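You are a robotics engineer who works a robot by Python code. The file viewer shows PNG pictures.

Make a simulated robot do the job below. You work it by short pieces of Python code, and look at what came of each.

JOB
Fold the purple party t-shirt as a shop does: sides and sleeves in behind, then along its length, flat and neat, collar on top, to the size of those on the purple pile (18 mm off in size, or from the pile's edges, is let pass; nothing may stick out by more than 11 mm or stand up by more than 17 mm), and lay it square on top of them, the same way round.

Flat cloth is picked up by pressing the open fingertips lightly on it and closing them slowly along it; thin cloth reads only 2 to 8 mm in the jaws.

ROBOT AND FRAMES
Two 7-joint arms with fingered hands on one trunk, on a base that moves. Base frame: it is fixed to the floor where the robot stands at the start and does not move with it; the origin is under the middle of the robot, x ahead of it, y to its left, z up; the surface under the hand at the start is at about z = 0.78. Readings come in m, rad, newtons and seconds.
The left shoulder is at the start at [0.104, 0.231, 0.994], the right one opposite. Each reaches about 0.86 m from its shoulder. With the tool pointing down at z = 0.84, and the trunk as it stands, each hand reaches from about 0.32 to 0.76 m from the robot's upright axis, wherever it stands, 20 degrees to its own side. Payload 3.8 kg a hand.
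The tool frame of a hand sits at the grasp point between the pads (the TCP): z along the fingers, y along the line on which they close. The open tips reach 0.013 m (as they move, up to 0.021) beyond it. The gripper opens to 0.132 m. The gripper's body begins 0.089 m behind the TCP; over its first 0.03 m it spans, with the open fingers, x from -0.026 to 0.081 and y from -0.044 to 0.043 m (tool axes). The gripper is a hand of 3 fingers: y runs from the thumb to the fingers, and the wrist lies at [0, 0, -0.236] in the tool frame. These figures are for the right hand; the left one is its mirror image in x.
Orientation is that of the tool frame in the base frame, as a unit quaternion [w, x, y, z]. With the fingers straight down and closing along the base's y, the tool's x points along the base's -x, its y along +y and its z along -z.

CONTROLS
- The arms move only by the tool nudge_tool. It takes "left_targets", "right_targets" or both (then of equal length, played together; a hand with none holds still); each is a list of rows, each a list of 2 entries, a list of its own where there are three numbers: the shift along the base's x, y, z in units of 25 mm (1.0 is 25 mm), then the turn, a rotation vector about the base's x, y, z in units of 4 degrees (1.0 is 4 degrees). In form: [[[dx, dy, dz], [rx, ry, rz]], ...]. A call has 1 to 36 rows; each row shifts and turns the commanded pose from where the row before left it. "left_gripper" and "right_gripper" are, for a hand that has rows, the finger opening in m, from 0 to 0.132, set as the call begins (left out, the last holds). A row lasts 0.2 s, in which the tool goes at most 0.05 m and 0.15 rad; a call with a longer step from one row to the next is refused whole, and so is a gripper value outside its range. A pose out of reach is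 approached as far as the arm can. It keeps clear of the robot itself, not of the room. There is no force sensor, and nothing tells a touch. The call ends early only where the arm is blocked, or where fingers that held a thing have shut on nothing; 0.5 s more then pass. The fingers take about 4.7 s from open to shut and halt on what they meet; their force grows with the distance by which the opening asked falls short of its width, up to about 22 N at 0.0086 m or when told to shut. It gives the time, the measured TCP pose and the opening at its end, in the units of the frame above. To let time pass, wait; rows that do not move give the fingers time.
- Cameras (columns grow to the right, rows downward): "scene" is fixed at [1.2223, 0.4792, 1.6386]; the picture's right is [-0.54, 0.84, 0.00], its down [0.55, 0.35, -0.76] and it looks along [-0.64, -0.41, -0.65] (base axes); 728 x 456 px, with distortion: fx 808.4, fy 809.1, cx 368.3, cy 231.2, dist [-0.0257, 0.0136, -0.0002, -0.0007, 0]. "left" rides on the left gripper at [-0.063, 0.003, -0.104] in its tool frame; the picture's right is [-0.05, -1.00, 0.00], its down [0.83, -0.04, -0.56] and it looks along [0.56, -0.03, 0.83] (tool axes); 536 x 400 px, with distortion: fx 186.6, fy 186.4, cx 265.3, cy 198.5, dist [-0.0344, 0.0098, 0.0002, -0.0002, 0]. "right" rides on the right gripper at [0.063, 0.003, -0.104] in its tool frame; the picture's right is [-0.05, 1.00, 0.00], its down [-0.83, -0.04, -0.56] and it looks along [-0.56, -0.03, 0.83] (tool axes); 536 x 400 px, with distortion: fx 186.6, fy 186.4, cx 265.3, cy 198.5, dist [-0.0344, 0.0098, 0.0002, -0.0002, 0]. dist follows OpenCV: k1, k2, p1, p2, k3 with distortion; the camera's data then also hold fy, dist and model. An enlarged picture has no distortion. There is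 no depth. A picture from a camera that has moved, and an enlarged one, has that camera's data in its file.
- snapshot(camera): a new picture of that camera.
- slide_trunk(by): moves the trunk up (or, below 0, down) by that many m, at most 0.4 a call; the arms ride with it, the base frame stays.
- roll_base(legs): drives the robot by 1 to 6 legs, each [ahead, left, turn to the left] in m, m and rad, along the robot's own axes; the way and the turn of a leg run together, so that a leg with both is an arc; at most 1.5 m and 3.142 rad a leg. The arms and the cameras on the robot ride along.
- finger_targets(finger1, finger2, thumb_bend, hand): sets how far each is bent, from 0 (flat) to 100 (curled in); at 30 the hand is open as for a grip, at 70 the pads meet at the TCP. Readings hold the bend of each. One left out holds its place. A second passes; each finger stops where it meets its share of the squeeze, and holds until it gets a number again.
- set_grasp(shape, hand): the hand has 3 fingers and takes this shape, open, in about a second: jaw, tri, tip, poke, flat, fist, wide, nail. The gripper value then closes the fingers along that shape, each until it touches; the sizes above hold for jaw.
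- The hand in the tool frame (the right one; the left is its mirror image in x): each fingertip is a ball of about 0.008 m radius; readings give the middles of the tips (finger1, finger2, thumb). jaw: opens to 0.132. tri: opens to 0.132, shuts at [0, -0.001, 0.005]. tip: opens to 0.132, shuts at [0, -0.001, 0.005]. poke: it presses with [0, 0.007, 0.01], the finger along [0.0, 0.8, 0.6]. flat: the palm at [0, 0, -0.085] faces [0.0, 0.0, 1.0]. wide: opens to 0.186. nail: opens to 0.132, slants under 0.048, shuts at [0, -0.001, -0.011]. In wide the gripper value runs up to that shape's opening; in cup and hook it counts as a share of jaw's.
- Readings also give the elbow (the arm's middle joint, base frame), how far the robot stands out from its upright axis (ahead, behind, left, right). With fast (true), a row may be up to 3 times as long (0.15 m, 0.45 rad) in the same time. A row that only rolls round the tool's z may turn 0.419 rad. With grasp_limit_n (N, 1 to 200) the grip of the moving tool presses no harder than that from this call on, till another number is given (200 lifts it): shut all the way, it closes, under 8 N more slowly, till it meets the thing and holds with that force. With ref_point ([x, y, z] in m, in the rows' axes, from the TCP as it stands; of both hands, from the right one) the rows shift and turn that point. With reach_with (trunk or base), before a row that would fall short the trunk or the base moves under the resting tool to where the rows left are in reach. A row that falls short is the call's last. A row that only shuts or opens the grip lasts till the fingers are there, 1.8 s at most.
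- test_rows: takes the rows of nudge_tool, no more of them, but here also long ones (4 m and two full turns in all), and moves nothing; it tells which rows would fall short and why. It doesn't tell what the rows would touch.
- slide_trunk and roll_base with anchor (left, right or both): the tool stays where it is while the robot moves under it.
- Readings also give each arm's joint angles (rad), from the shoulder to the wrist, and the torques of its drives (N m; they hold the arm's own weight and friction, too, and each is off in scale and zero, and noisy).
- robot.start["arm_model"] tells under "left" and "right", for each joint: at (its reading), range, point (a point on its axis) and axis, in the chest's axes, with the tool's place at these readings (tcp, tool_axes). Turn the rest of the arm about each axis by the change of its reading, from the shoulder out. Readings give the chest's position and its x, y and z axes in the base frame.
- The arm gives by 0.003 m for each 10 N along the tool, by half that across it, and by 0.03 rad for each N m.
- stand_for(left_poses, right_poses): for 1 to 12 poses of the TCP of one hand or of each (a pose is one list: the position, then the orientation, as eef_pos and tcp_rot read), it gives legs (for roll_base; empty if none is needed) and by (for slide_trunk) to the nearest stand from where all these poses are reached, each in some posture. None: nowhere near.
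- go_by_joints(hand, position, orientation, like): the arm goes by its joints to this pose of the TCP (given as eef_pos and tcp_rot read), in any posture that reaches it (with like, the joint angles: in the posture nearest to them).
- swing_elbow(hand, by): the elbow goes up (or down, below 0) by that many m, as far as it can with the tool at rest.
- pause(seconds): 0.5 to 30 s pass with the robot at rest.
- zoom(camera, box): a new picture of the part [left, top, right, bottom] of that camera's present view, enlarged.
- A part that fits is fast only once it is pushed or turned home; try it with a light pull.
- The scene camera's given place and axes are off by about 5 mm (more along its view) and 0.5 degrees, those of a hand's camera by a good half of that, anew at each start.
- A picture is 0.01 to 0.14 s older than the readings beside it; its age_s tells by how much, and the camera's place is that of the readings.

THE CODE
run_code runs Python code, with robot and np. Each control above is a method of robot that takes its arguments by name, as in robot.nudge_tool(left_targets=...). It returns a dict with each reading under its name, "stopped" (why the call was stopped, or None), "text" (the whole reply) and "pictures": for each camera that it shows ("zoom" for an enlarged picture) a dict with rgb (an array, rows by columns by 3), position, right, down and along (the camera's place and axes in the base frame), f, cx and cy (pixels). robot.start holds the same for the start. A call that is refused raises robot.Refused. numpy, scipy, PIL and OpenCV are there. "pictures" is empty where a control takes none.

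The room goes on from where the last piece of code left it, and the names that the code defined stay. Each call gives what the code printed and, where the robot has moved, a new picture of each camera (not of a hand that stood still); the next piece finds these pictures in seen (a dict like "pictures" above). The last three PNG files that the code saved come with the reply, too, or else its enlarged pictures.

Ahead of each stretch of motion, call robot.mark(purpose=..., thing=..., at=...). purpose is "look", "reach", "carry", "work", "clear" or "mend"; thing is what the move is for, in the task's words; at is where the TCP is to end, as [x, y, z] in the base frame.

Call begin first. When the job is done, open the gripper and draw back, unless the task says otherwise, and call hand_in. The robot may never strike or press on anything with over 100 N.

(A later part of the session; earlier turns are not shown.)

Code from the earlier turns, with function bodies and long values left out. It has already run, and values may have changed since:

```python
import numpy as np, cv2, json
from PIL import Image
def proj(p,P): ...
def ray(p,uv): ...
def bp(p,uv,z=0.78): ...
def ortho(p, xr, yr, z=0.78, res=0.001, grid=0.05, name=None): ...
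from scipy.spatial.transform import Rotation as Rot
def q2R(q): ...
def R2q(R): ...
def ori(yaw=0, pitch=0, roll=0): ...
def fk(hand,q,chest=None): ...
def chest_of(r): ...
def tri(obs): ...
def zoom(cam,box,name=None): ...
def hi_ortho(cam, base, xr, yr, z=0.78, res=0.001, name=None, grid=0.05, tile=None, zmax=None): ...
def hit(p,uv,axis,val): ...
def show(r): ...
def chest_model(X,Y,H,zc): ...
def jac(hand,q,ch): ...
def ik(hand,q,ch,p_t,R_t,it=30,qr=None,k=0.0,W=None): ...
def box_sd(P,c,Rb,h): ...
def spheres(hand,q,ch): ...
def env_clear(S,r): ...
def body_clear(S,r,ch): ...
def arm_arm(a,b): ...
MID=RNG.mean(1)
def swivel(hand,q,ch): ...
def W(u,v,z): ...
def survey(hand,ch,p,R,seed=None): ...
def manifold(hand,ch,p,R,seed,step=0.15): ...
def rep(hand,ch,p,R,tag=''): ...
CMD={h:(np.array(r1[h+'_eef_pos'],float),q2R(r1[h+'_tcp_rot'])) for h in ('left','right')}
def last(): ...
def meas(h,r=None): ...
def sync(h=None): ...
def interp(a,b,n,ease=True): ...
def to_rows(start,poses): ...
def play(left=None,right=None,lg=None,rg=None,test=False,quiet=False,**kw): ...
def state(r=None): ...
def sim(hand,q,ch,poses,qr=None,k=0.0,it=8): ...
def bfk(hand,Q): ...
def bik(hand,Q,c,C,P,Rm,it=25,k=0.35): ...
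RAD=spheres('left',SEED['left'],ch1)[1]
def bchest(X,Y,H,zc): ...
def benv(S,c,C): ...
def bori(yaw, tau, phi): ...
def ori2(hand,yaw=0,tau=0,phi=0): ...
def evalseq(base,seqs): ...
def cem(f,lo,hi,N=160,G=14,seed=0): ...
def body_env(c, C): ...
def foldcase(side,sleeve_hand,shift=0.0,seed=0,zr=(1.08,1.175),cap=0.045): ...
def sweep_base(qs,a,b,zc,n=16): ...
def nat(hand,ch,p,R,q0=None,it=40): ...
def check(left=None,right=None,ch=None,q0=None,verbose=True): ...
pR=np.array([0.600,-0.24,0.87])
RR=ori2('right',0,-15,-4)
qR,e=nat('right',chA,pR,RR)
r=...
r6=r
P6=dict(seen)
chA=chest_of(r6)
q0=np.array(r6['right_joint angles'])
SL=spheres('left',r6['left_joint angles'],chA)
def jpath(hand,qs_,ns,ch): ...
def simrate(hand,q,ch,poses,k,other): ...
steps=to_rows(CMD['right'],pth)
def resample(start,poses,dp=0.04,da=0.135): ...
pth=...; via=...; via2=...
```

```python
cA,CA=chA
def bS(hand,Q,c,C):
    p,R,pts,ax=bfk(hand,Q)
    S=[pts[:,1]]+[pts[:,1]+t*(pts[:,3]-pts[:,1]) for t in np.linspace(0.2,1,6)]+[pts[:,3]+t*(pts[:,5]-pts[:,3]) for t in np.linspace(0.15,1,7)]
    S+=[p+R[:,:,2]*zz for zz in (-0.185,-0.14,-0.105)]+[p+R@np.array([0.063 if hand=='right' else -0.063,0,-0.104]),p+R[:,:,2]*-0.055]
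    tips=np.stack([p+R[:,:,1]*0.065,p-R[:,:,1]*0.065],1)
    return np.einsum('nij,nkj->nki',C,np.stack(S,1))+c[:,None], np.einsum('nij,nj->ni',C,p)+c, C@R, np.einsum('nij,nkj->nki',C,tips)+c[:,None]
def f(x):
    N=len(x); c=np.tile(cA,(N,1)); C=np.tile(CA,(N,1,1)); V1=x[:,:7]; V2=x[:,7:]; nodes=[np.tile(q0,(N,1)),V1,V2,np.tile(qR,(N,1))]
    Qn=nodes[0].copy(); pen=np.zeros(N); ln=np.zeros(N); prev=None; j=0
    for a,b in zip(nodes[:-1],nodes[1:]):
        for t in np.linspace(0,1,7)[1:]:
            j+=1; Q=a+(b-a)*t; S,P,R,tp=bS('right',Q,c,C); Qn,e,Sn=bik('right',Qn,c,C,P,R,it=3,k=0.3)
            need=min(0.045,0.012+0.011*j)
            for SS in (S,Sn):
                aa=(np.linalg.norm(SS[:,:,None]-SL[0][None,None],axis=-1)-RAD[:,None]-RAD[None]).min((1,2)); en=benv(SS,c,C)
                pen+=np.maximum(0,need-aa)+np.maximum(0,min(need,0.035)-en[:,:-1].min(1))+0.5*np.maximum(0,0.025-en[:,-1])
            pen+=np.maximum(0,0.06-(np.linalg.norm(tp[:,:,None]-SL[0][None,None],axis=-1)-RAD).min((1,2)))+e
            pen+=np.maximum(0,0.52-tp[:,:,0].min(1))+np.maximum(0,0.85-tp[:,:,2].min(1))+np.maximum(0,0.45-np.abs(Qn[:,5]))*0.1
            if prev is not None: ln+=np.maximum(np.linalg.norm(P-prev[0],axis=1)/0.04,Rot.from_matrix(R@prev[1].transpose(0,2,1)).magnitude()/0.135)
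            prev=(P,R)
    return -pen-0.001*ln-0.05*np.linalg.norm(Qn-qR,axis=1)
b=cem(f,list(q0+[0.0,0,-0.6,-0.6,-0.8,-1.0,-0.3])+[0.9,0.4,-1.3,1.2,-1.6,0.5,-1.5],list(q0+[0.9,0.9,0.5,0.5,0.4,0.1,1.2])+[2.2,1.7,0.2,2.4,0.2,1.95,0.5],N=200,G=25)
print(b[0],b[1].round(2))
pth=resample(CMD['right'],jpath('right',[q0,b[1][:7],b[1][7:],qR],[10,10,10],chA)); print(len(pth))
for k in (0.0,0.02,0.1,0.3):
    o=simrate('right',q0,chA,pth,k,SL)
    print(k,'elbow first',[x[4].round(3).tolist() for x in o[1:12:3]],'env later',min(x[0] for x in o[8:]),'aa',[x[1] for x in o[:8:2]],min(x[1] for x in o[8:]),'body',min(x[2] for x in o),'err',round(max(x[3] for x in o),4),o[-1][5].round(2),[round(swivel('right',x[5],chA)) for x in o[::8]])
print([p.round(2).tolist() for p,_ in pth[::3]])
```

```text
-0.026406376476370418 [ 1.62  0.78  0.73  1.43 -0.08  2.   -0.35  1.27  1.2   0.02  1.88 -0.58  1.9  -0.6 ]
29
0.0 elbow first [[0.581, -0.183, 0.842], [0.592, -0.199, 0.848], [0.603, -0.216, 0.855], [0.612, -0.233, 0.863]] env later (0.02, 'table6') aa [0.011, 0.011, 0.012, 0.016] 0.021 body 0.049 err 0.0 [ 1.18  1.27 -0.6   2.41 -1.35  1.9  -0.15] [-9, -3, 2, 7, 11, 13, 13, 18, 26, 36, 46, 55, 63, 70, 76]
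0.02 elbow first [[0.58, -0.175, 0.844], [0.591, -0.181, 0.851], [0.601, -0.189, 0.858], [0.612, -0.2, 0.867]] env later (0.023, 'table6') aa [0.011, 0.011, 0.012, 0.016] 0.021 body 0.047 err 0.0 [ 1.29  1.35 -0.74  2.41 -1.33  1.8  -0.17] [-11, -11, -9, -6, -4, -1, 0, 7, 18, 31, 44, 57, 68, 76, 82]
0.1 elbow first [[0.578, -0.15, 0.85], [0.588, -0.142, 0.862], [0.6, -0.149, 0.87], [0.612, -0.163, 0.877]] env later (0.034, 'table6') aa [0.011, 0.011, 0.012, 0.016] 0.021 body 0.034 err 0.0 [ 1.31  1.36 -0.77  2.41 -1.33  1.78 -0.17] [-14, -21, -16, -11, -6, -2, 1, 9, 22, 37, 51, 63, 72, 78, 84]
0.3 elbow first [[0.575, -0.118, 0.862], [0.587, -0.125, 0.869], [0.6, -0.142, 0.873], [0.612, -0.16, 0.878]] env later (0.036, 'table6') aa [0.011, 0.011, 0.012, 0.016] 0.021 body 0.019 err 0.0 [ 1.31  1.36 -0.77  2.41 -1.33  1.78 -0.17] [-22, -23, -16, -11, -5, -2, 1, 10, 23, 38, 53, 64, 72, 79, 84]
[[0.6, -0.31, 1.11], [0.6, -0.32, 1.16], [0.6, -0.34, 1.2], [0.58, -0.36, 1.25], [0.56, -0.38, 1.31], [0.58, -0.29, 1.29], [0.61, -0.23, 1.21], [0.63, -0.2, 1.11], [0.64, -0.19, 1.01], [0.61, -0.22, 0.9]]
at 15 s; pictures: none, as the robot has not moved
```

```python
p2=[(p+np.array([0,-0.012,0.022])*min(1,(len(pth)-1-i)/12),R) for i,(p,R) in enumerate(pth)]
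st=to_rows(CMD['right'],p2); print(np.array([[np.linalg.norm(a)*0.025,np.linalg.norm(b)*np.radians(4)] for a,b in st]).max(0))
o=simrate('right',q0,chA,p2,0.1,SL); print([x[1] for x in o[:12]],[x[4][2].round(3) for x in o[:12]])
t=play(right=p2,test=True)
if 'every row' in t['text'] and min(x[1] for x in o)>0.005:
    robot.mark(purpose='mend',thing='right elbow off the table, hand to the right sleeve',at=pR.tolist())
    r=play(right=p2[:18],rg=0.05); state()
```

```text
[0.04165473 0.13432288]
[0.011, 0.01, 0.012, 0.015, 0.017, 0.02, 0.023, 0.026, 0.03, 0.035, 0.039, 0.043] [np.float64(0.847), np.float64(0.854), np.float64(0.861), np.float64(0.868), np.float64(0.872), np.float64(0.875), np.float64(0.878), np.float64(0.881), np.float64(0.883), np.float64(0.886), np.float64(0.889), np.float64(0.891)]
every row is in reach
right fingertips at the last pose, as now bent (base frame): [[0.61, -0.314, 0.868], [0.587, -0.314, 0.874], [0.599, -0.165, 0.862]]
stopped None t 19.3
left [0.931, -0.1596, 0.867] [0.159, 0.037, 0.986, -0.043] open 0.0493 bend [55.0, 55.0, 55.0] elbow [0.6853, 0.107, 1.102]
   q [2.056, 0.124, -1.347, 0.754, -1.773, 1.292, -0.552] tau [17.08, 3.57, 4.35, -0.82, -0.23, -0.35, 0.03]
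right [0.6023, -0.2562, 1.2641] [-0.552, 0.764, 0.308, -0.131] open 0.0493 bend [55.0, 55.0, 55.0] elbow [0.6101, -0.473, 1.076]
   q [1.449, 1.145, 0.22, 1.623, -0.311, 1.941, -0.572] tau [11.93, 8.46, 2.6, 0.76, 0.27, -0.66, -0.11]
robot x, y, heading [0.3076, -0.0035, 0.004]; stands out [0.67, 0.28, 0.31, 0.54]; chest position [0.341, -0.0029, 1.0958]; chest axes [[0.9106, 0.004, -0.4133], [-0.0045, 1.0, -0.0001], [0.4133, 0.0019, 0.9106]]; trunk travel left (down, up) [-0.396, 0.086]; 
left sw 93 (0.037, 'lid0') body 0.062 err mm [-0.1  0.2  0.5] deg [0. 0. 0.]
right sw 26 (0.044, 'lever0') body 0.208 err mm [0.5 0.3 0.1] deg [-0.2  0.   0.3]
arm-arm 0.246
at 19 s; pictures: scene, right
```

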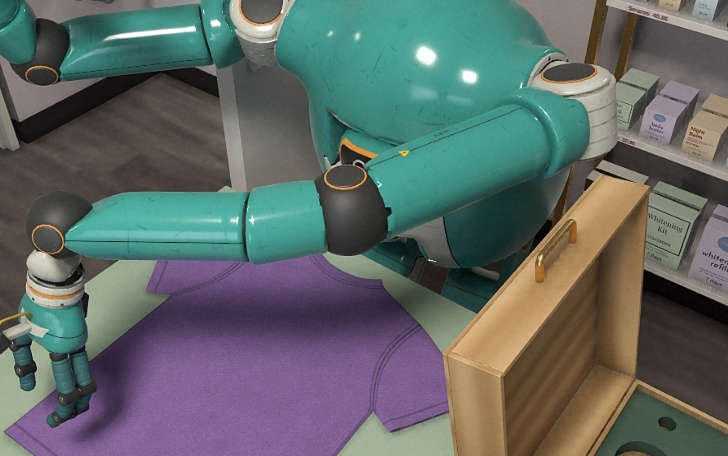

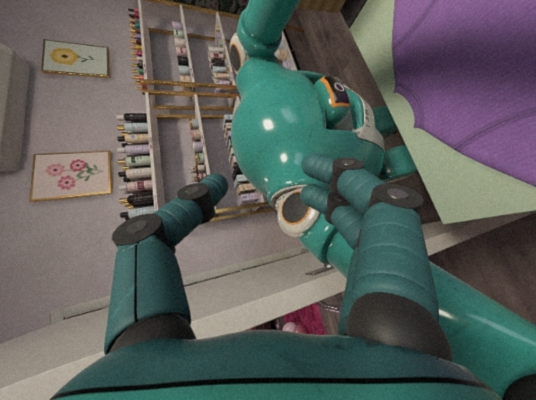

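```python
P7=dict(seen); Zb=zoom('right',[320,70,470,190],'a.png')
check(right=p2[18:])
robot.mark(purpose='reach',thing='right sleeve of the purple t-shirt',at=pR.tolist())
r=play(right=p2[18:]); state(); r8=r; P8=r['pictures']
```

```text
clear {'left': (0.037, 'lid0@0'), 'right': (0.041, 'lever0@10')} arm-arm 0.087 body 0.156 ikerr {'left': 0.0, 'right': 0.0} 
  q end [ 2.06  0.12 -1.35  0.75 -1.77  1.29 -0.55] [ 1.31  1.36 -0.77  2.41 -1.33  1.78 -0.17]
stopped None t 22.0
left [0.931, -0.1596, 0.867] [0.159, 0.037, 0.986, -0.043] open 0.0493 bend [55.0, 55.0, 55.0] elbow [0.6853, 0.107, 1.102]
   q [2.054, 0.124, -1.349, 0.752, -1.773, 1.29, -0.553] tau [17.02, 3.15, 4.27, -1.0, -0.25, -0.33, 0.04]
right [0.5999, -0.2401, 0.8708] [0.036, 0.991, -0.005, -0.129] open 0.0496 bend [55.0, 55.0, 55.0] elbow [0.5681, -0.506, 1.0651]
   q [1.281, 1.344, -0.733, 2.412, -1.337, 1.805, -0.164] tau [10.12, 7.04, 4.99, 0.82, 0.19, 0.25, 0.06]
robot x, y, heading [0.3076, -0.0035, 0.004]; stands out [0.67, 0.28, 0.31, 0.57]; chest position [0.3409, -0.003, 1.0961]; chest axes [[0.9108, 0.0041, -0.4128], [-0.0045, 1.0, 0.0], [0.4128, 0.0019, 0.9108]]; trunk travel left (down, up) [-0.396, 0.086]; 
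left sw 93 (0.037, 'lid0') body 0.062 err mm [-0.1  0.2  0.5] deg [0. 0. 0.]
right sw 84 (0.04, 'lever0') body 0.156 err mm [ 0.  -0.1  0.6] deg [-0.2 -0.1 -0. ]
arm-arm 0.129
at 22 s; pictures: scene, right, a.png
```

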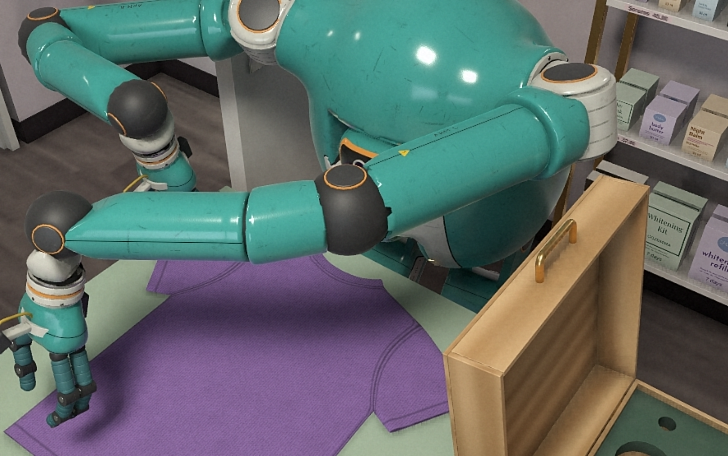

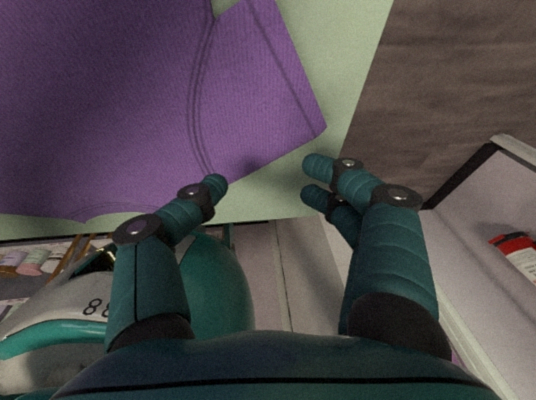

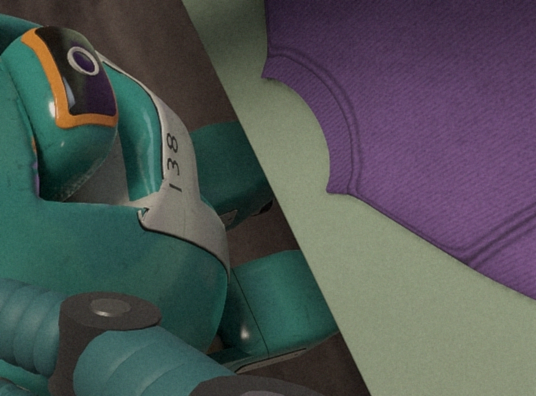

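```python
A=hi_ortho('right',P8['right'],(0.42,0.72),(-0.37,0.1),z=0.784,res=0.0006,name='a.png',tile=(180,130))
Zc=zoom('right',[0,190,260,385],'b.png')
B=hi_ortho('scene',seen['scene'],(0.4,1.05),(-0.4,0.35),z=0.784,name='c.png',tile=(240,150))
print(tri([(Zb,(233,268)),(P8['right'],(190,238))]))
```

```text
Traceback (most recent call last):
  File "code34", line 2, in <module>
    A=hi_ortho('right',P8['right'],(0.42,0.72),(-0.37,0.1),z=0.784,res=0.0006,name='a.png',tile=(180,130))
                       ~~^^^^^^^^^
KeyError: 'right'
at 22 s; pictures: none, as the robot has not moved
```

```python
print(P8.keys(),seen.keys())
def snap(c): return robot.snapshot(camera=c)['pictures'][c]
P8={c:snap(c) for c in ('scene','left','right')}
A=hi_ortho('right',P8['right'],(0.42,0.72),(-0.37,0.1),z=0.784,res=0.0006,name='a.png',tile=(180,130))
Zc=zoom('right',[0,190,260,385],'b.png')
B=hi_ortho('scene',P8['scene'],(0.4,1.05),(-0.4,0.35),z=0.784,name='c.png',tile=(240,150))
```

```text
dict_keys([]) dict_keys(['scene', 'right', 'left'])
at 22 s; pictures: a.png, b.png, c.png
```

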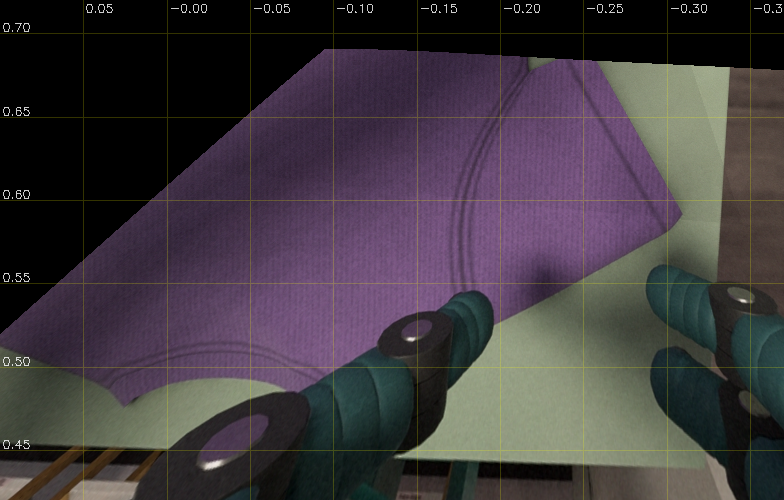

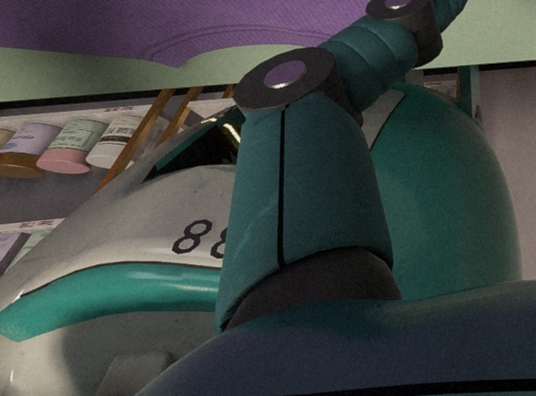

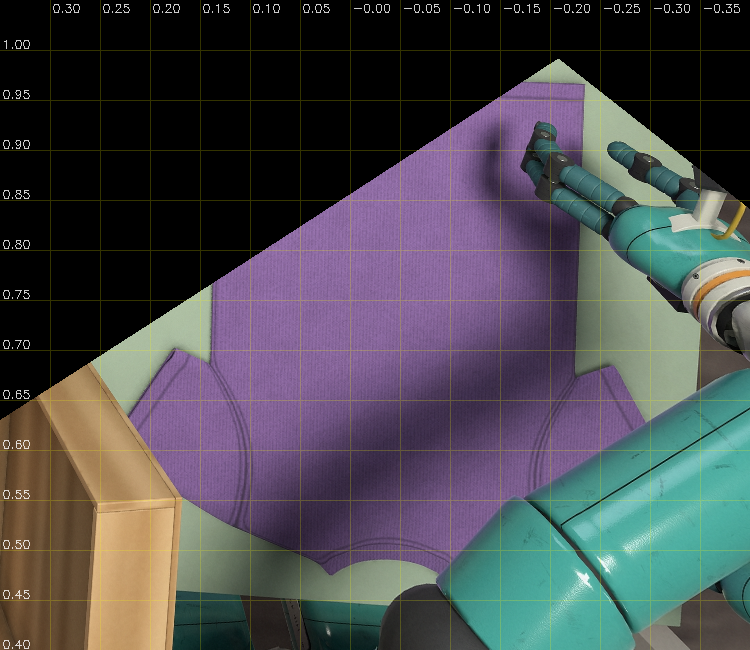

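```python
sil=[(100,52),(140,75),(175,120),(195,170),(222,220),(232,270),(222,320),(200,350)]
print(bp(Zb,sil,0.78).round(3)); print('edge',bp(Zb,[(230,100),(290,225)],0.78).round(3))
print('thigh',bp(Zb,[(230,125),(295,250)],0.78).round(3))
TH=np.radians(-1.75); U=np.array([np.cos(TH),np.sin(TH),0]); V=np.array([-np.sin(TH),np.cos(TH),0]); O=np.array([0.4755,-0.036,0])
for X,Y,H in [(0.3076,-0.0035,0.2),(0.325,-0.0035,0),(0.325,-0.02,0),(0.33,-0.03,0),(0.33,-0.02,-3),(0.335,-0.02,-5)]:
    ch=chest_model(X,Y,np.radians(H),1.096)
    qa,ea=nat('left',ch,[0.942,-0.203,0.793],ori2('left',-10,20,4)); qb,eb=nat('right',ch,[0.609,-0.267,0.793],ori2('right',0,-15,-4))
    print(X,Y,H,'L',round(ea,4),qa[3].round(2),env_clear(*spheres('left',qa,ch)),'R',round(eb,4),qb[3].round(2),env_clear(*spheres('right',qb,ch)))
```

```text
[[ 0.361  0.2    0.78 ]
 [ 0.387  0.137  0.78 ]
 [ 0.397  0.068  0.78 ]
 [ 0.392  0.012  0.78 ]
 [ 0.393 -0.046  0.78 ]
 [ 0.381 -0.091  0.78 ]
 [ 0.353 -0.126  0.78 ]
 [ 0.321 -0.14   0.78 ]]
edge [[ 0.444  0.04   0.78 ]
 [ 0.438 -0.087  0.78 ]]
thigh [[ 0.435  0.022  0.78 ]
 [ 0.433 -0.107  0.78 ]]
0.3076 -0.0035 0.2 L 0.2563 0.25 (0.031, 'table16') R 0.0 2.35 (0.04, 'lever0')
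0.325 -0.0035 0 L 0.2151 0.25 (0.021, 'lid0') R 0.0 2.41 (0.053, 'lever0')
0.325 -0.02 0 L 0.0 0.3 (0.034, 'lid0') R 0.0 2.41 (0.049, 'door0')
0.33 -0.03 0 L 0.0 0.57 (0.04, 'lid0') R 0.0 2.43 (0.043, 'door0')
0.33 -0.02 -3 L 0.0 0.65 (0.03, 'lid0') R 0.0 2.39 (0.043, 'door0')
0.335 -0.02 -5 L 0.0 0.79 (0.028, 'lid0') R 0.0 2.38 (0.04, 'door0')
at 22 s; pictures: none, as the robot has not moved
```

```python
robot.mark(purpose='reach',thing='hem corner and right sleeve of the purple t-shirt',at=[0.947,-0.205,0.867])
r=robot.roll_base(legs=[[0.0225,-0.021,-0.039]]); show(r); sync(); state()
P9={c:snap(c) for c in ('scene','left','right')}
A=hi_ortho('right',P9['right'],(0.52,0.72),(-0.36,-0.16),z=0.784,res=0.0004,grid=0.02,tile=(220,160))
def gridim(im,xr,yr,res,grid=0.02):
    out=im.copy(); ov=im.copy()
    for x in np.arange(np.ceil(xr[0]/grid-1e-6)*grid,xr[1],grid):
        r_=int(round((xr[1]-x)/res)); cv2.line(ov,(0,r_),(out.shape[1],r_),(255,255,0),1); cv2.putText(out,'%.2f'%x,(2,r_-2),0,0.4,(255,255,255),1)
    for y in np.arange(np.ceil(yr[0]/grid-1e-6)*grid,yr[1],grid):
        c=int(round((yr[1]-y)/res)); cv2.line(ov,(c,0),(c,out.shape[0]),(255,255,0),1); cv2.putText(out,'%.2f'%y,(c+2,12),0,0.4,(255,255,255),1)
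    return cv2.addWeighted(out,0.8,ov,0.2,0)
B=hi_ortho('left',P9['left'],(0.82,1.02),(-0.30,-0.10),z=0.784,res=0.0004,grid=0.02,tile=(220,160))
Image.fromarray(np.hstack([gridim(B,(0.82,1.02),(-0.30,-0.10),0.0004)[:500,:500],gridim(A,(0.52,0.72),(-0.36,-0.16),0.0004)[:500,:500]])).save('a.png')
```

```text
stopped stopped in leg 1: the robot was blocked (the scanner: something stands in the base's way); the commanded pose is now the measured one t 24.6
left [0.9428, -0.1937, 0.867] [0.159, 0.052, 0.985, -0.045] open 0.0493 bend [55.0, 55.0, 55.0] elbow [0.7051, 0.0799, 1.1019]
   q [2.054, 0.124, -1.349, 0.752, -1.773, 1.29, -0.553] tau [16.93, 3.35, 4.29, -0.83, -0.23, -0.3, 0.04]
right [0.6096, -0.2643, 0.8712] [0.033, 0.991, -0.019, -0.13] open 0.0496 bend [55.0, 55.0, 55.0] elbow [0.57, -0.529, 1.065]
   q [1.281, 1.344, -0.733, 2.412, -1.335, 1.805, -0.164] tau [10.23, 6.88, 5.05, 0.31, 0.2, 0.17, 0.02]
robot x, y, heading [0.3213, -0.0202, -0.026]; stands out [0.67, 0.28, 0.31, 0.57]; chest position [0.3572, -0.0196, 1.0962]; chest axes [[0.9106, -0.0225, -0.4128], [0.0247, 0.9997, 0.0], [0.4126, -0.0102, 0.9108]]; trunk travel left (down, up) [-0.396, 0.086]; 
left sw 93 (0.035, 'lid0') body 0.062 err mm [0. 0. 0.] deg [0. 0. 0.]
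right sw 84 (0.043, 'lever0') body 0.156 err mm [0. 0. 0.] deg [0. 0. 0.]
arm-arm 0.129
at 25 s; pictures: scene, right, left, a.png
```

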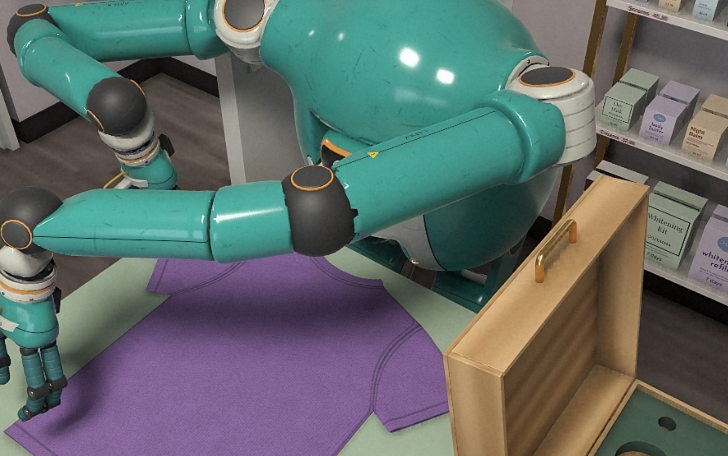

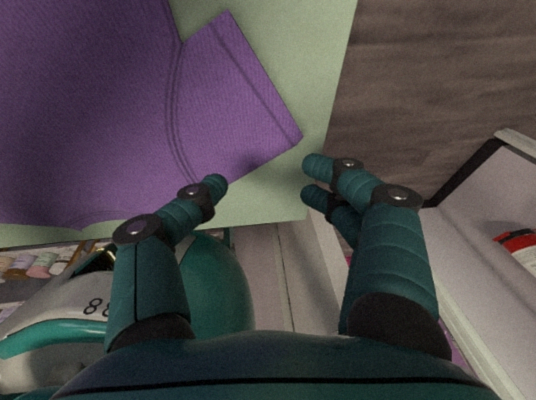

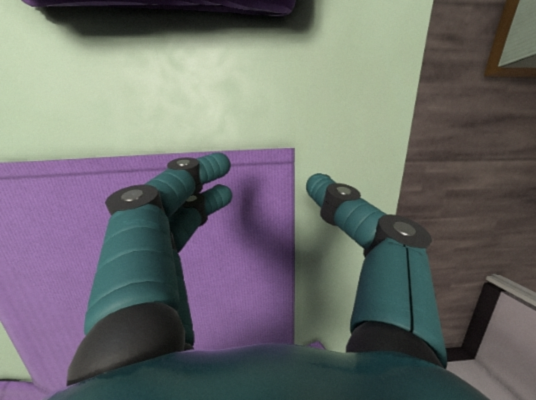

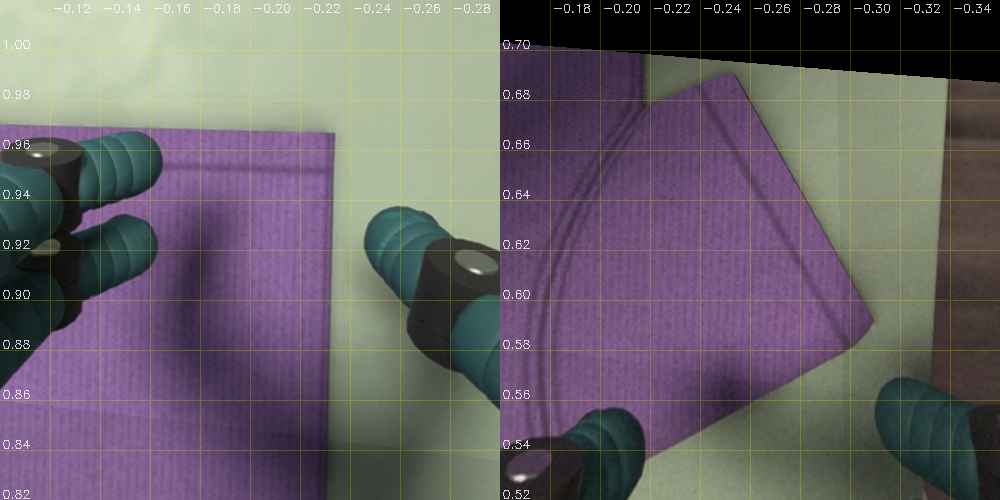

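```python
chA=chest_of(last())
for yaw,tau,phi,x in [(-10,20,4,0.94),(-10,22,4,0.94),(-12,22,4,0.937),(-10,20,4,0.935)]:
    qa,ea=nat('left',chA,[x,-0.196,0.792],ori2('left',yaw,tau,phi)); print(yaw,tau,phi,x,round(ea,4),qa[3].round(2))
RLg=ori2('left',-10,21,4); RRg=ori2('right',-2,-15,-3.5)
def tips(h,r=None):
    r=r or last(); p,R=meas(h,r); return p+R.apply(np.array(r[h+'_fingertips']))
gL=np.array([0.938,-0.196,0.806]); gR=np.array([0.606,-0.2605,0.806])
pl=interp(CMD['left'],(gL,RLg),5); pr=interp(CMD['right'],(gR,RRg),5)
check(pl,pr)
robot.mark(purpose='reach',thing='hem corner and right sleeve of the purple t-shirt',at=gL.tolist())
r=play(pl,pr); state(); print(tips('left').round(4),tips('right').round(4),r['left_fingertips'],r['right_fingertips'],sep='\n')
```

```text
-10 20 4 0.94 0.0 0.51
-10 22 4 0.94 0.0 0.61
-12 22 4 0.937 0.0 0.67
-10 20 4 0.935 0.0 0.57
clear {'left': (0.035, 'lid0@0'), 'right': (0.041, 'lever0@3')} arm-arm 0.098 body 0.037 ikerr {'left': 0.0, 'right': 0.0} 
  q end [ 2.09 -0.01 -1.71  0.62 -1.59  1.16 -0.59] [ 1.21  1.32 -0.9   2.4  -1.54  1.68 -0.2 ]
stopped None t 26.1
left [0.9377, -0.196, 0.806] [0.181, 0.092, 0.979, 0.018] open 0.0493 bend [55.0, 55.0, 55.0] elbow [0.6849, 0.0469, 1.0709]
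   q [2.002, -0.014, -1.452, 0.616, -1.85, 1.251, -0.609] tau [16.52, 3.4, 3.45, -0.96, -0.28, -0.24, 0.08]
right [0.6061, -0.2604, 0.8058] [0.027, 0.991, -0.019, -0.13] open 0.0496 bend [55.0, 55.0, 55.0] elbow [0.5607, -0.5281, 1.0289]
   q [1.145, 1.288, -0.824, 2.398, -1.555, 1.724, -0.201] tau [9.34, 7.69, 4.79, 1.34, 0.14, 0.2, 0.03]
robot x, y, heading [0.3213, -0.0203, -0.026]; stands out [0.66, 0.28, 0.32, 0.57]; chest position [0.3572, -0.0196, 1.0962]; chest axes [[0.9106, -0.0225, -0.4127], [0.0247, 0.9997, 0.0], [0.4126, -0.0102, 0.9109]]; trunk travel left (down, up) [-0.396, 0.086]; 
left sw 96 (0.034, 'lid0') body 0.039 err mm [-0.3  0.   0. ] deg [0.  0.4 0. ]
right sw 84 (0.04, 'lever0') body 0.163 err mm [ 0.1  0.1 -0.2] deg [ 0.1 -0.1  0.2]
arm-arm 0.099
[[ 0.9561 -0.1676  0.8077]
 [ 0.934  -0.1625  0.7997]
 [ 0.933  -0.2299  0.7999]]
[[ 0.6151 -0.2941  0.7999]
 [ 0.5921 -0.2934  0.8059]
 [ 0.6068 -0.2262  0.7996]]
[[-0.0122, 0.0312, 0.0051], [0.0118, 0.0318, 0.0046], [0.0001, -0.0345, 0.004]]
[[0.0117, 0.033, 0.005], [-0.0121, 0.0334, 0.0051], [0.0007, -0.0345, 0.0041]]
at 26 s; pictures: scene, right, left
```

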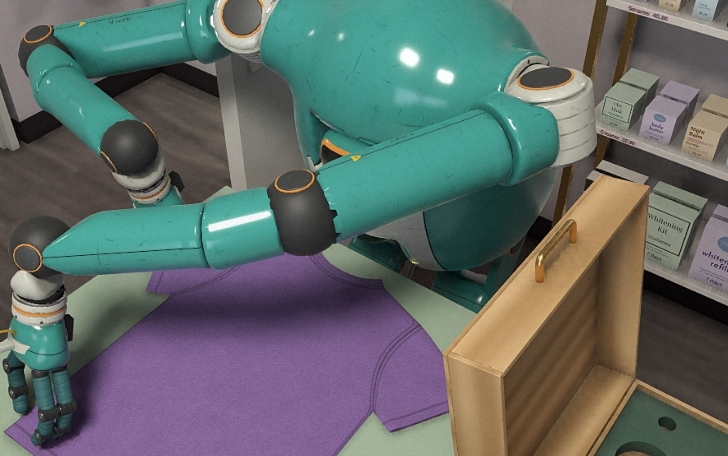

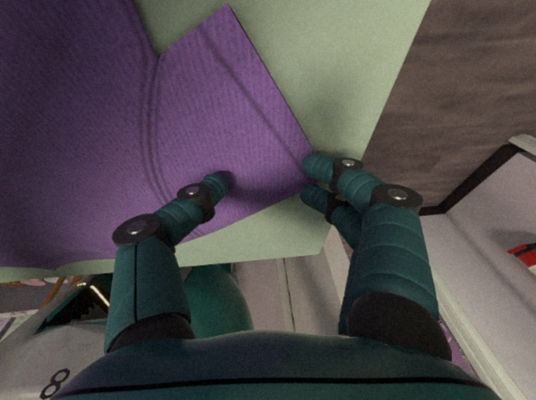

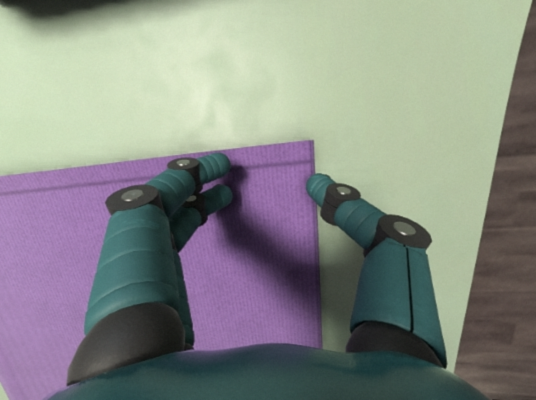

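```python
P10=dict(seen)
def cornerfit(p,uv,win=5):
    g=p['rgb'].astype(np.float32); m=cv2.GaussianBlur((g[...,1]/(g.sum(2)+1)*600).astype(np.float32),(0,0),0.8)
    c=np.array([[uv]],np.float32); cv2.cornerSubPix(m,c,(win,win),(-1,-1),(3,40,0.01)); return c[0,0]
for h,pairs in (('left',[((295,148),(313,140))]),('right',[((226,11),(229,4)),((183,43),(161,57))])):
    for a,b in pairs:
        a2=cornerfit(P9[h],a); b2=cornerfit(P10[h],b); print(h,a2,b2,tri([(P9[h],a2),(P10[h],b2)]))
Za=zoom('left',[170,115,370,265]); Zb_=zoom('right',[170,115,370,265])
for Z,h in ((Za,'left'),(Zb_,'right')):
    im=Z['rgb'].copy()
    for c in tips(h):
        uv=proj(Z,c); rad=0.008*Z['f']/((c-Z['position'])@Z['along']); cv2.circle(im,tuple(int(v) for v in uv),int(rad),(255,0,0),1)
    Z['im']=im
Image.fromarray(np.hstack([Za['im'],Zb_['im']])).save('a.png')
```

```text
left [293.3222  147.98409] [312.46683 140.14117] (array([ 0.9665804 , -0.23414306,  0.77786907]), [0.0001, 0.0001])
right [227.31575    8.543077] [227.246       2.4951842] (array([ 0.69094328, -0.25108585,  0.75299912]), [0.0002, 0.0002])
right [181.86702   42.548515] [157.5402  55.8154] (array([ 0.67681506, -0.21538947,  0.77731929]), [0.0002, 0.0002])
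at 26 s; pictures: a.png
```

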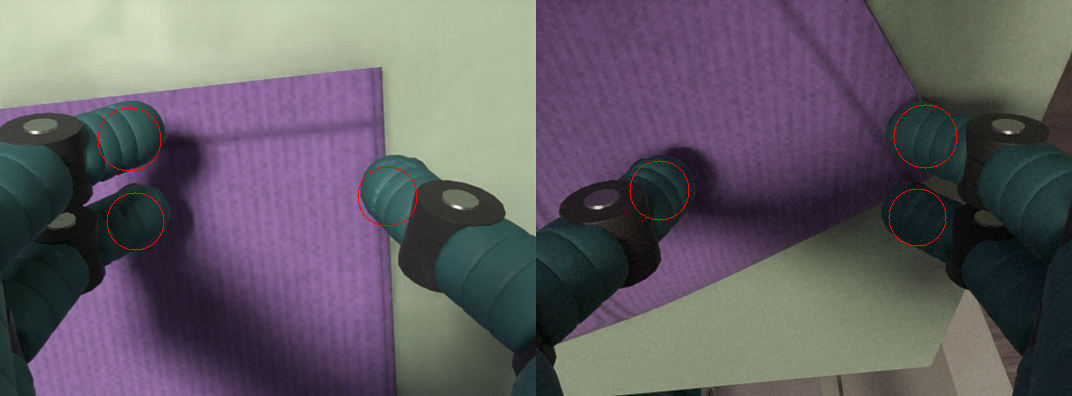

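```python
WT=np.array([0.25,0.25,0.25,0.2,0.05,0.05,0.04])
def force(h,r,ref):
    ch=chest_of(r); p,R,pts,J=jac(h,r[h+'_joint angles'],ch); d=np.array(r[h+'_joint torques'])-np.array(ref[h+'_joint torques'])
    return -np.linalg.lstsq(J[:3].T/WT[:,None],d/WT,rcond=None)[0]
def shift(h,d): return (CMD[h][0]+np.array(d,float),CMD[h][1])
def touchinfo(r,ref):
    for h in ('left','right'):
        print('  ',h,'z',r[h+'_eef_pos'][2],'err',((meas(h,r)[0]-CMD[h][0])*1000).round(1),'F',force(h,r,ref).round(1),'tips z',(np.array(r[h+'_fingertips'])[:,2]*1000).round(1),'open',r[h+'_opening'])
ref=last(); done={'left':False,'right':False}
for i,dz in enumerate([0.006,0.003,0.002,0.002,0.002]):
    r=play(left=None if done['left'] else [shift('left',[0,0,-dz])],right=None if done['right'] else [shift('right',[0,0,-dz])],quiet=True); print(i); touchinfo(r,ref)
    for h in done: done[h]=done[h] or force(h,r,ref)[2]>2.5 or meas(h)[0][2]-CMD[h][0][2]>0.0015
    if all(done.values()): break
```

```text
0
   left z 0.8 err [-0.2  0.2  0. ] F [ 0.1  0.  -0.6] tips z [5.1 4.6 4. ] open 0.0493
   right z 0.7999 err [ 0.4  0.  -0.1] F [ 0.2 -0.8  1.5] tips z [5.  5.1 4.1] open 0.0496
1
   left z 0.797 err [-0.5  0.3  0. ] F [ 0.5 -0.2 -0.6] tips z [5.1 4.6 4. ] open 0.0493
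   right z 0.799 err [0.2 0.6 2. ] F [0.2 0.1 7.1] tips z [5.  5.1 4.2] open 0.0496
2
   left z 0.7959 err [-0.4  0.3  0.9] F [ 0.5 -0.5  2.5] tips z [5.1 5.4 4. ] open 0.0493
   right z 0.7987 err [0.1 0.3 1.7] F [ 0.1 -0.1  2.3] tips z [5.  5.1 4. ] open 0.0504
3
   left z 0.796 err [-0.6 -0.2  3. ] F [-0.6 -0.4  6.4] tips z [5.1 5.4 4. ] open 0.0487
   right z 0.7988 err [0.1 0.3 1.8] F [ 0.6 -0.1  5.9] tips z [5.  5.1 4. ] open 0.0502
at 28 s; pictures: scene, right, left
```

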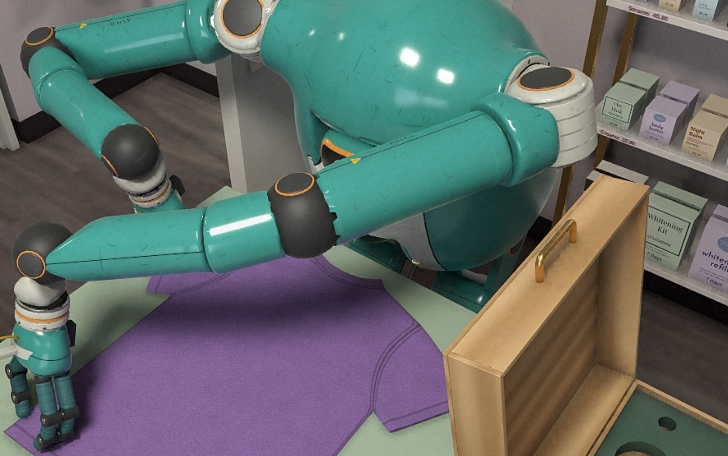

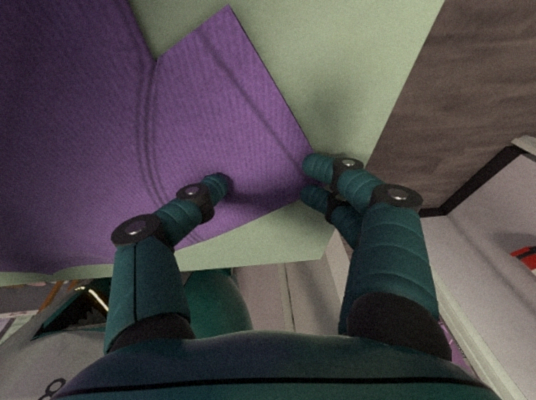

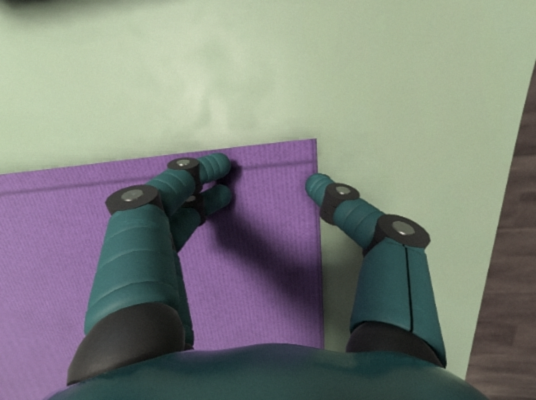

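```python
robot.mark(purpose='work',thing='pinch hem corner and right sleeve',at=CMD['left'][0].tolist())
pl=interp(CMD['left'],(CMD['left'][0]+[0,0,0.0005],ori2('left',-10,21,6)),5,ease=False); pr=interp(CMD['right'],(CMD['right'][0],ori2('right',-2,-15,-5.5)),5,ease=False)
r=play(pl,pr,lg=0.02,rg=0.02,quiet=True); touchinfo(r,ref)
def hands(name='a.png',box=[170,100,370,250]):
    a=zoom('left',box); b=zoom('right',box); Image.fromarray(np.hstack([a['rgb'],b['rgb']])).save(name); return a,b
hands()
```

```text
left z 0.7944 err [-0.6  0.6  0.9] F [-1.2  0.9  3.2] tips z [4.  2.8 0.9] open 0.0128
   right z 0.7974 err [-0.1 -0.1  0.4] F [ 0.7 -0.1 -0.8] tips z [2.7 3.8 1.2] open 0.0105
at 30 s; pictures: scene, right, left, a.png
```

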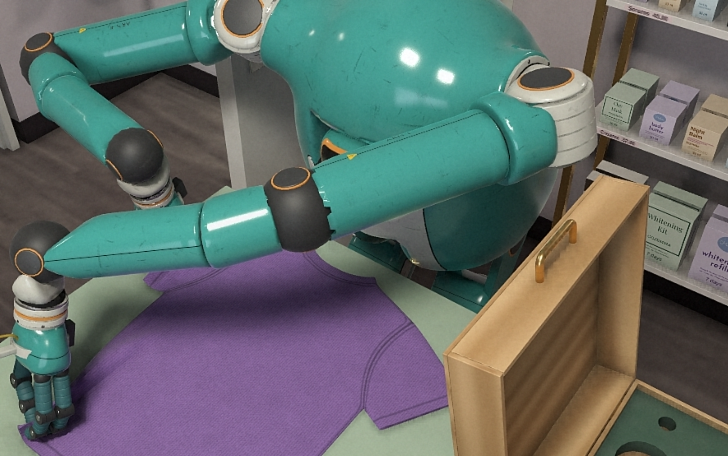

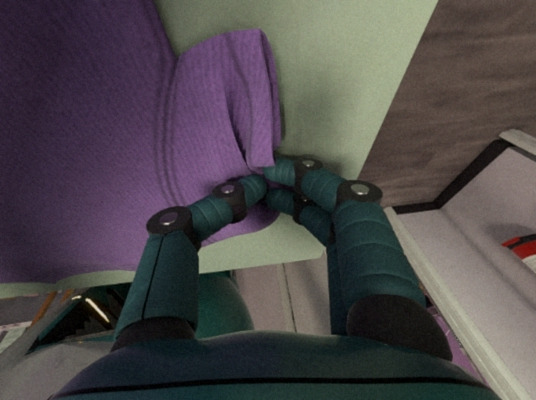

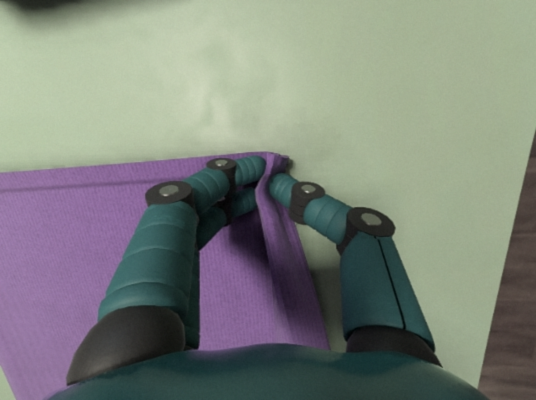

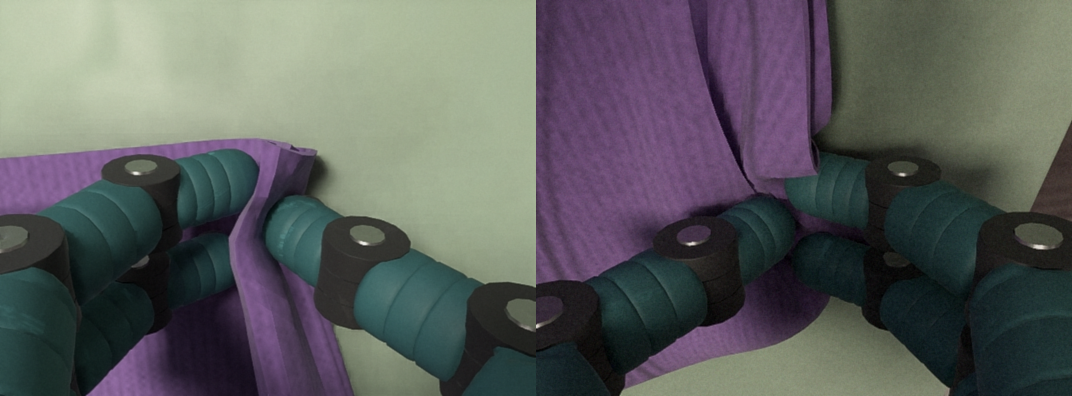

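```python
Z=zoom('right',[225,135,325,225]); im=Z['rgb'].astype(np.float32); im=np.clip((im/255)**0.7*300,0,255).astype(np.uint8); Image.fromarray(cv2.resize(im,None,fx=1.6,fy=1.6,interpolation=cv2.INTER_CUBIC)).save('a.png')
Z=zoom('right',[150,10,350,190],'b.png')
print(tips('right').round(4),last()['right_fingertips'],last()['right_bend'],tips('left').round(4))
```

```text
[[ 0.6164 -0.2682  0.7924]
 [ 0.5939 -0.2682  0.7973]
 [ 0.6056 -0.2528  0.7956]] [[0.0119, 0.0067, 0.0027], [-0.0111, 0.008, 0.0038], [-0.0003, -0.0079, 0.0012]] [71.0, 71.0, 68.0] [[ 0.9516 -0.1888  0.7959]
 [ 0.9307 -0.1818  0.7892]
 [ 0.9362 -0.2044  0.7926]]
at 30 s; pictures: a.png, b.png
```

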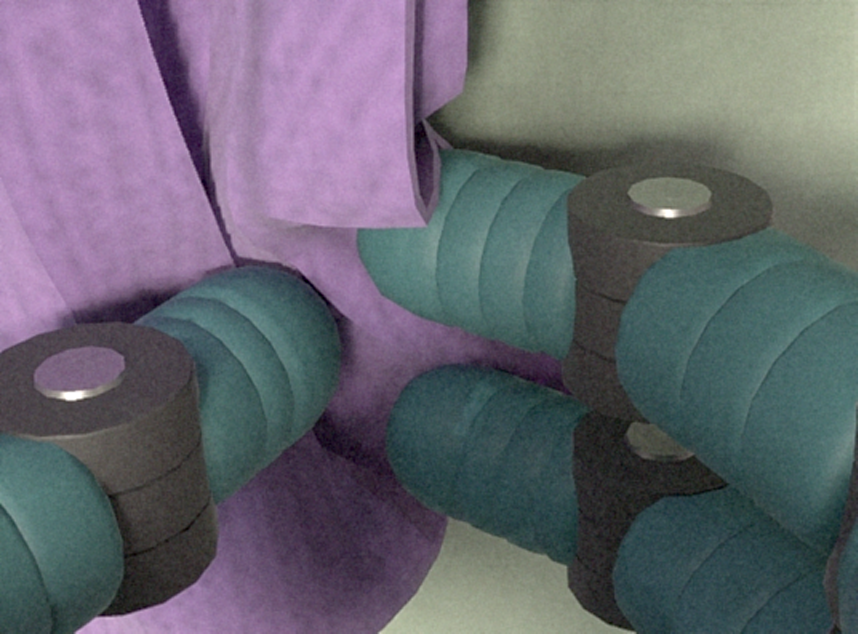

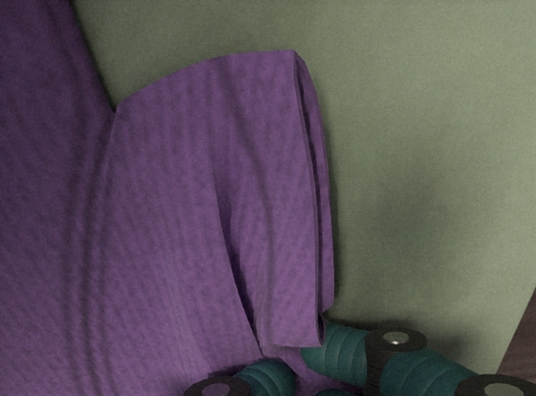

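```python
pl=[shift('left',[0,0,0])]*4; pr=[shift('right',[0,0,-0.002])]*4
r=play(pl,pr,lg=0.0,rg=0.0,quiet=True); touchinfo(r,ref); print(r['left_fingertips'],r['right_fingertips'],r['left_bend'],r['right_bend'])
hands(box=[215,130,335,220])
```

```text
left z 0.7945 err [-0.4  0.6  1. ] F [-0.5  0.8  3.4] tips z [3.9 3.2 0.8] open 0.0071
   right z 0.7963 err [0.1 0.1 1.3] F [ 0.5 -1.3  3.4] tips z [ 1.2  2.1 -1.2] open 0.0021
[[-0.0111, 0.0077, 0.0039], [0.0122, 0.0096, 0.0032], [-0.0001, -0.0056, 0.0008]] [[0.0119, 0.0017, 0.0012], [-0.0116, 0.0031, 0.0021], [0.0004, -0.001, -0.0012]] [71.0, 70.0, 69.0] [73.0, 73.0, 74.0]
at 32 s; pictures: scene, right, left, a.png
```

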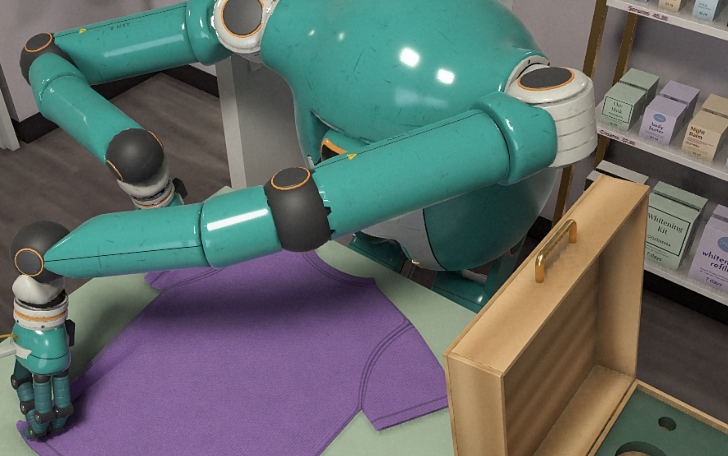

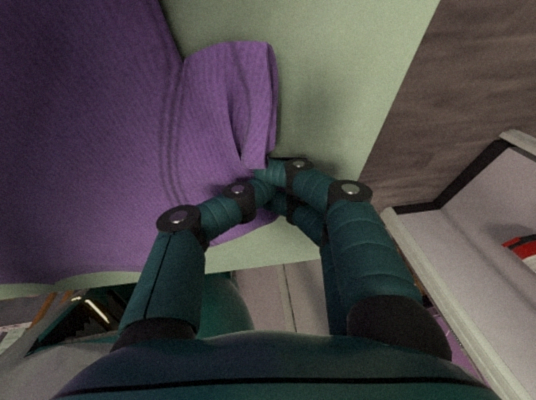

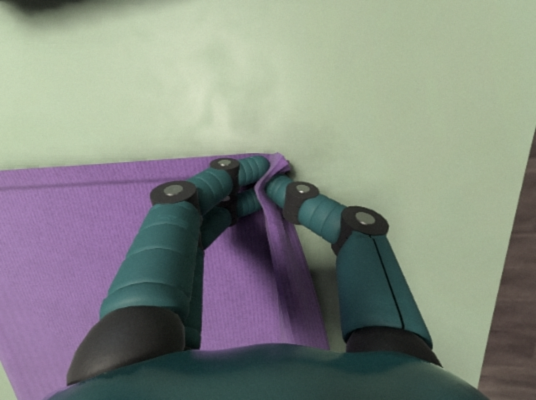

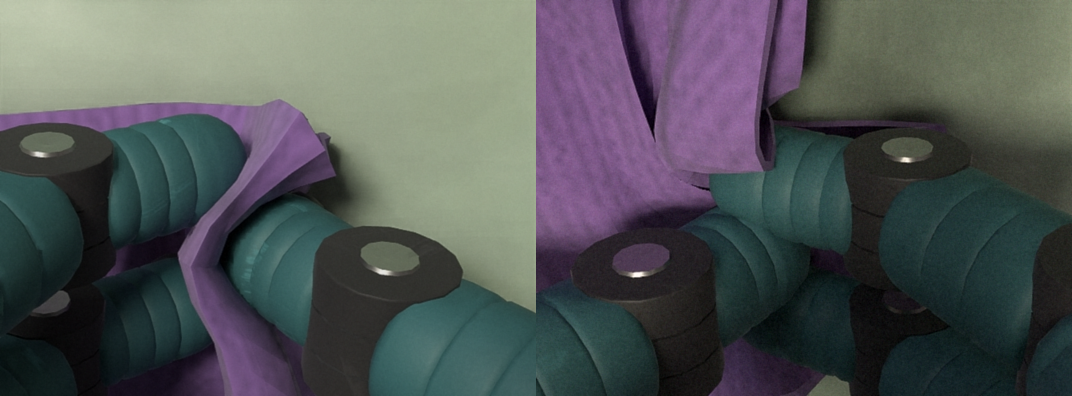

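```python
robot.mark(purpose='mend',thing='right sleeve, pinch again',at=[0.625,-0.255,0.82])
a=CMD['right']; b=(a[0]+[0,0,0.005],a[1])
pr=[b,b,b]+interp(b,(np.array([0.622,-0.255,0.825]),ori2('right',15,-8,-2)),6)
check(right=pr)
r=play(right=pr,rg=0.066,quiet=True); state()
P11={c:snap(c) for c in ('scene','right')}
A=hi_ortho('right',P11['right'],(0.50,0.72),(-0.38,-0.14),z=0.785,res=0.0003,grid=0.02,tile=(220,160),name='a.png')
```

```text
clear {'left': (0.034, 'lid0@0'), 'right': (0.041, 'lever0@0')} arm-arm 0.085 body 0.153 ikerr {'left': 0.0, 'right': 0.0} 
  q end [ 1.99 -0.06 -1.47  0.54 -1.86  1.25 -0.63] [ 1.26  1.32 -0.87  2.47 -1.6   1.7  -0.43]
left sw 97 (0.034, 'lid0') body 0.029 err mm [-0.4  0.6  1.4] deg [-0.2  0.   0.1]
right sw 83 (0.041, 'lever0') body 0.151 err mm [-0.2  0.4 -0.2] deg [-0.2 -0.2  0. ]
arm-arm 0.1
at 34 s; pictures: scene, right, a.png
```

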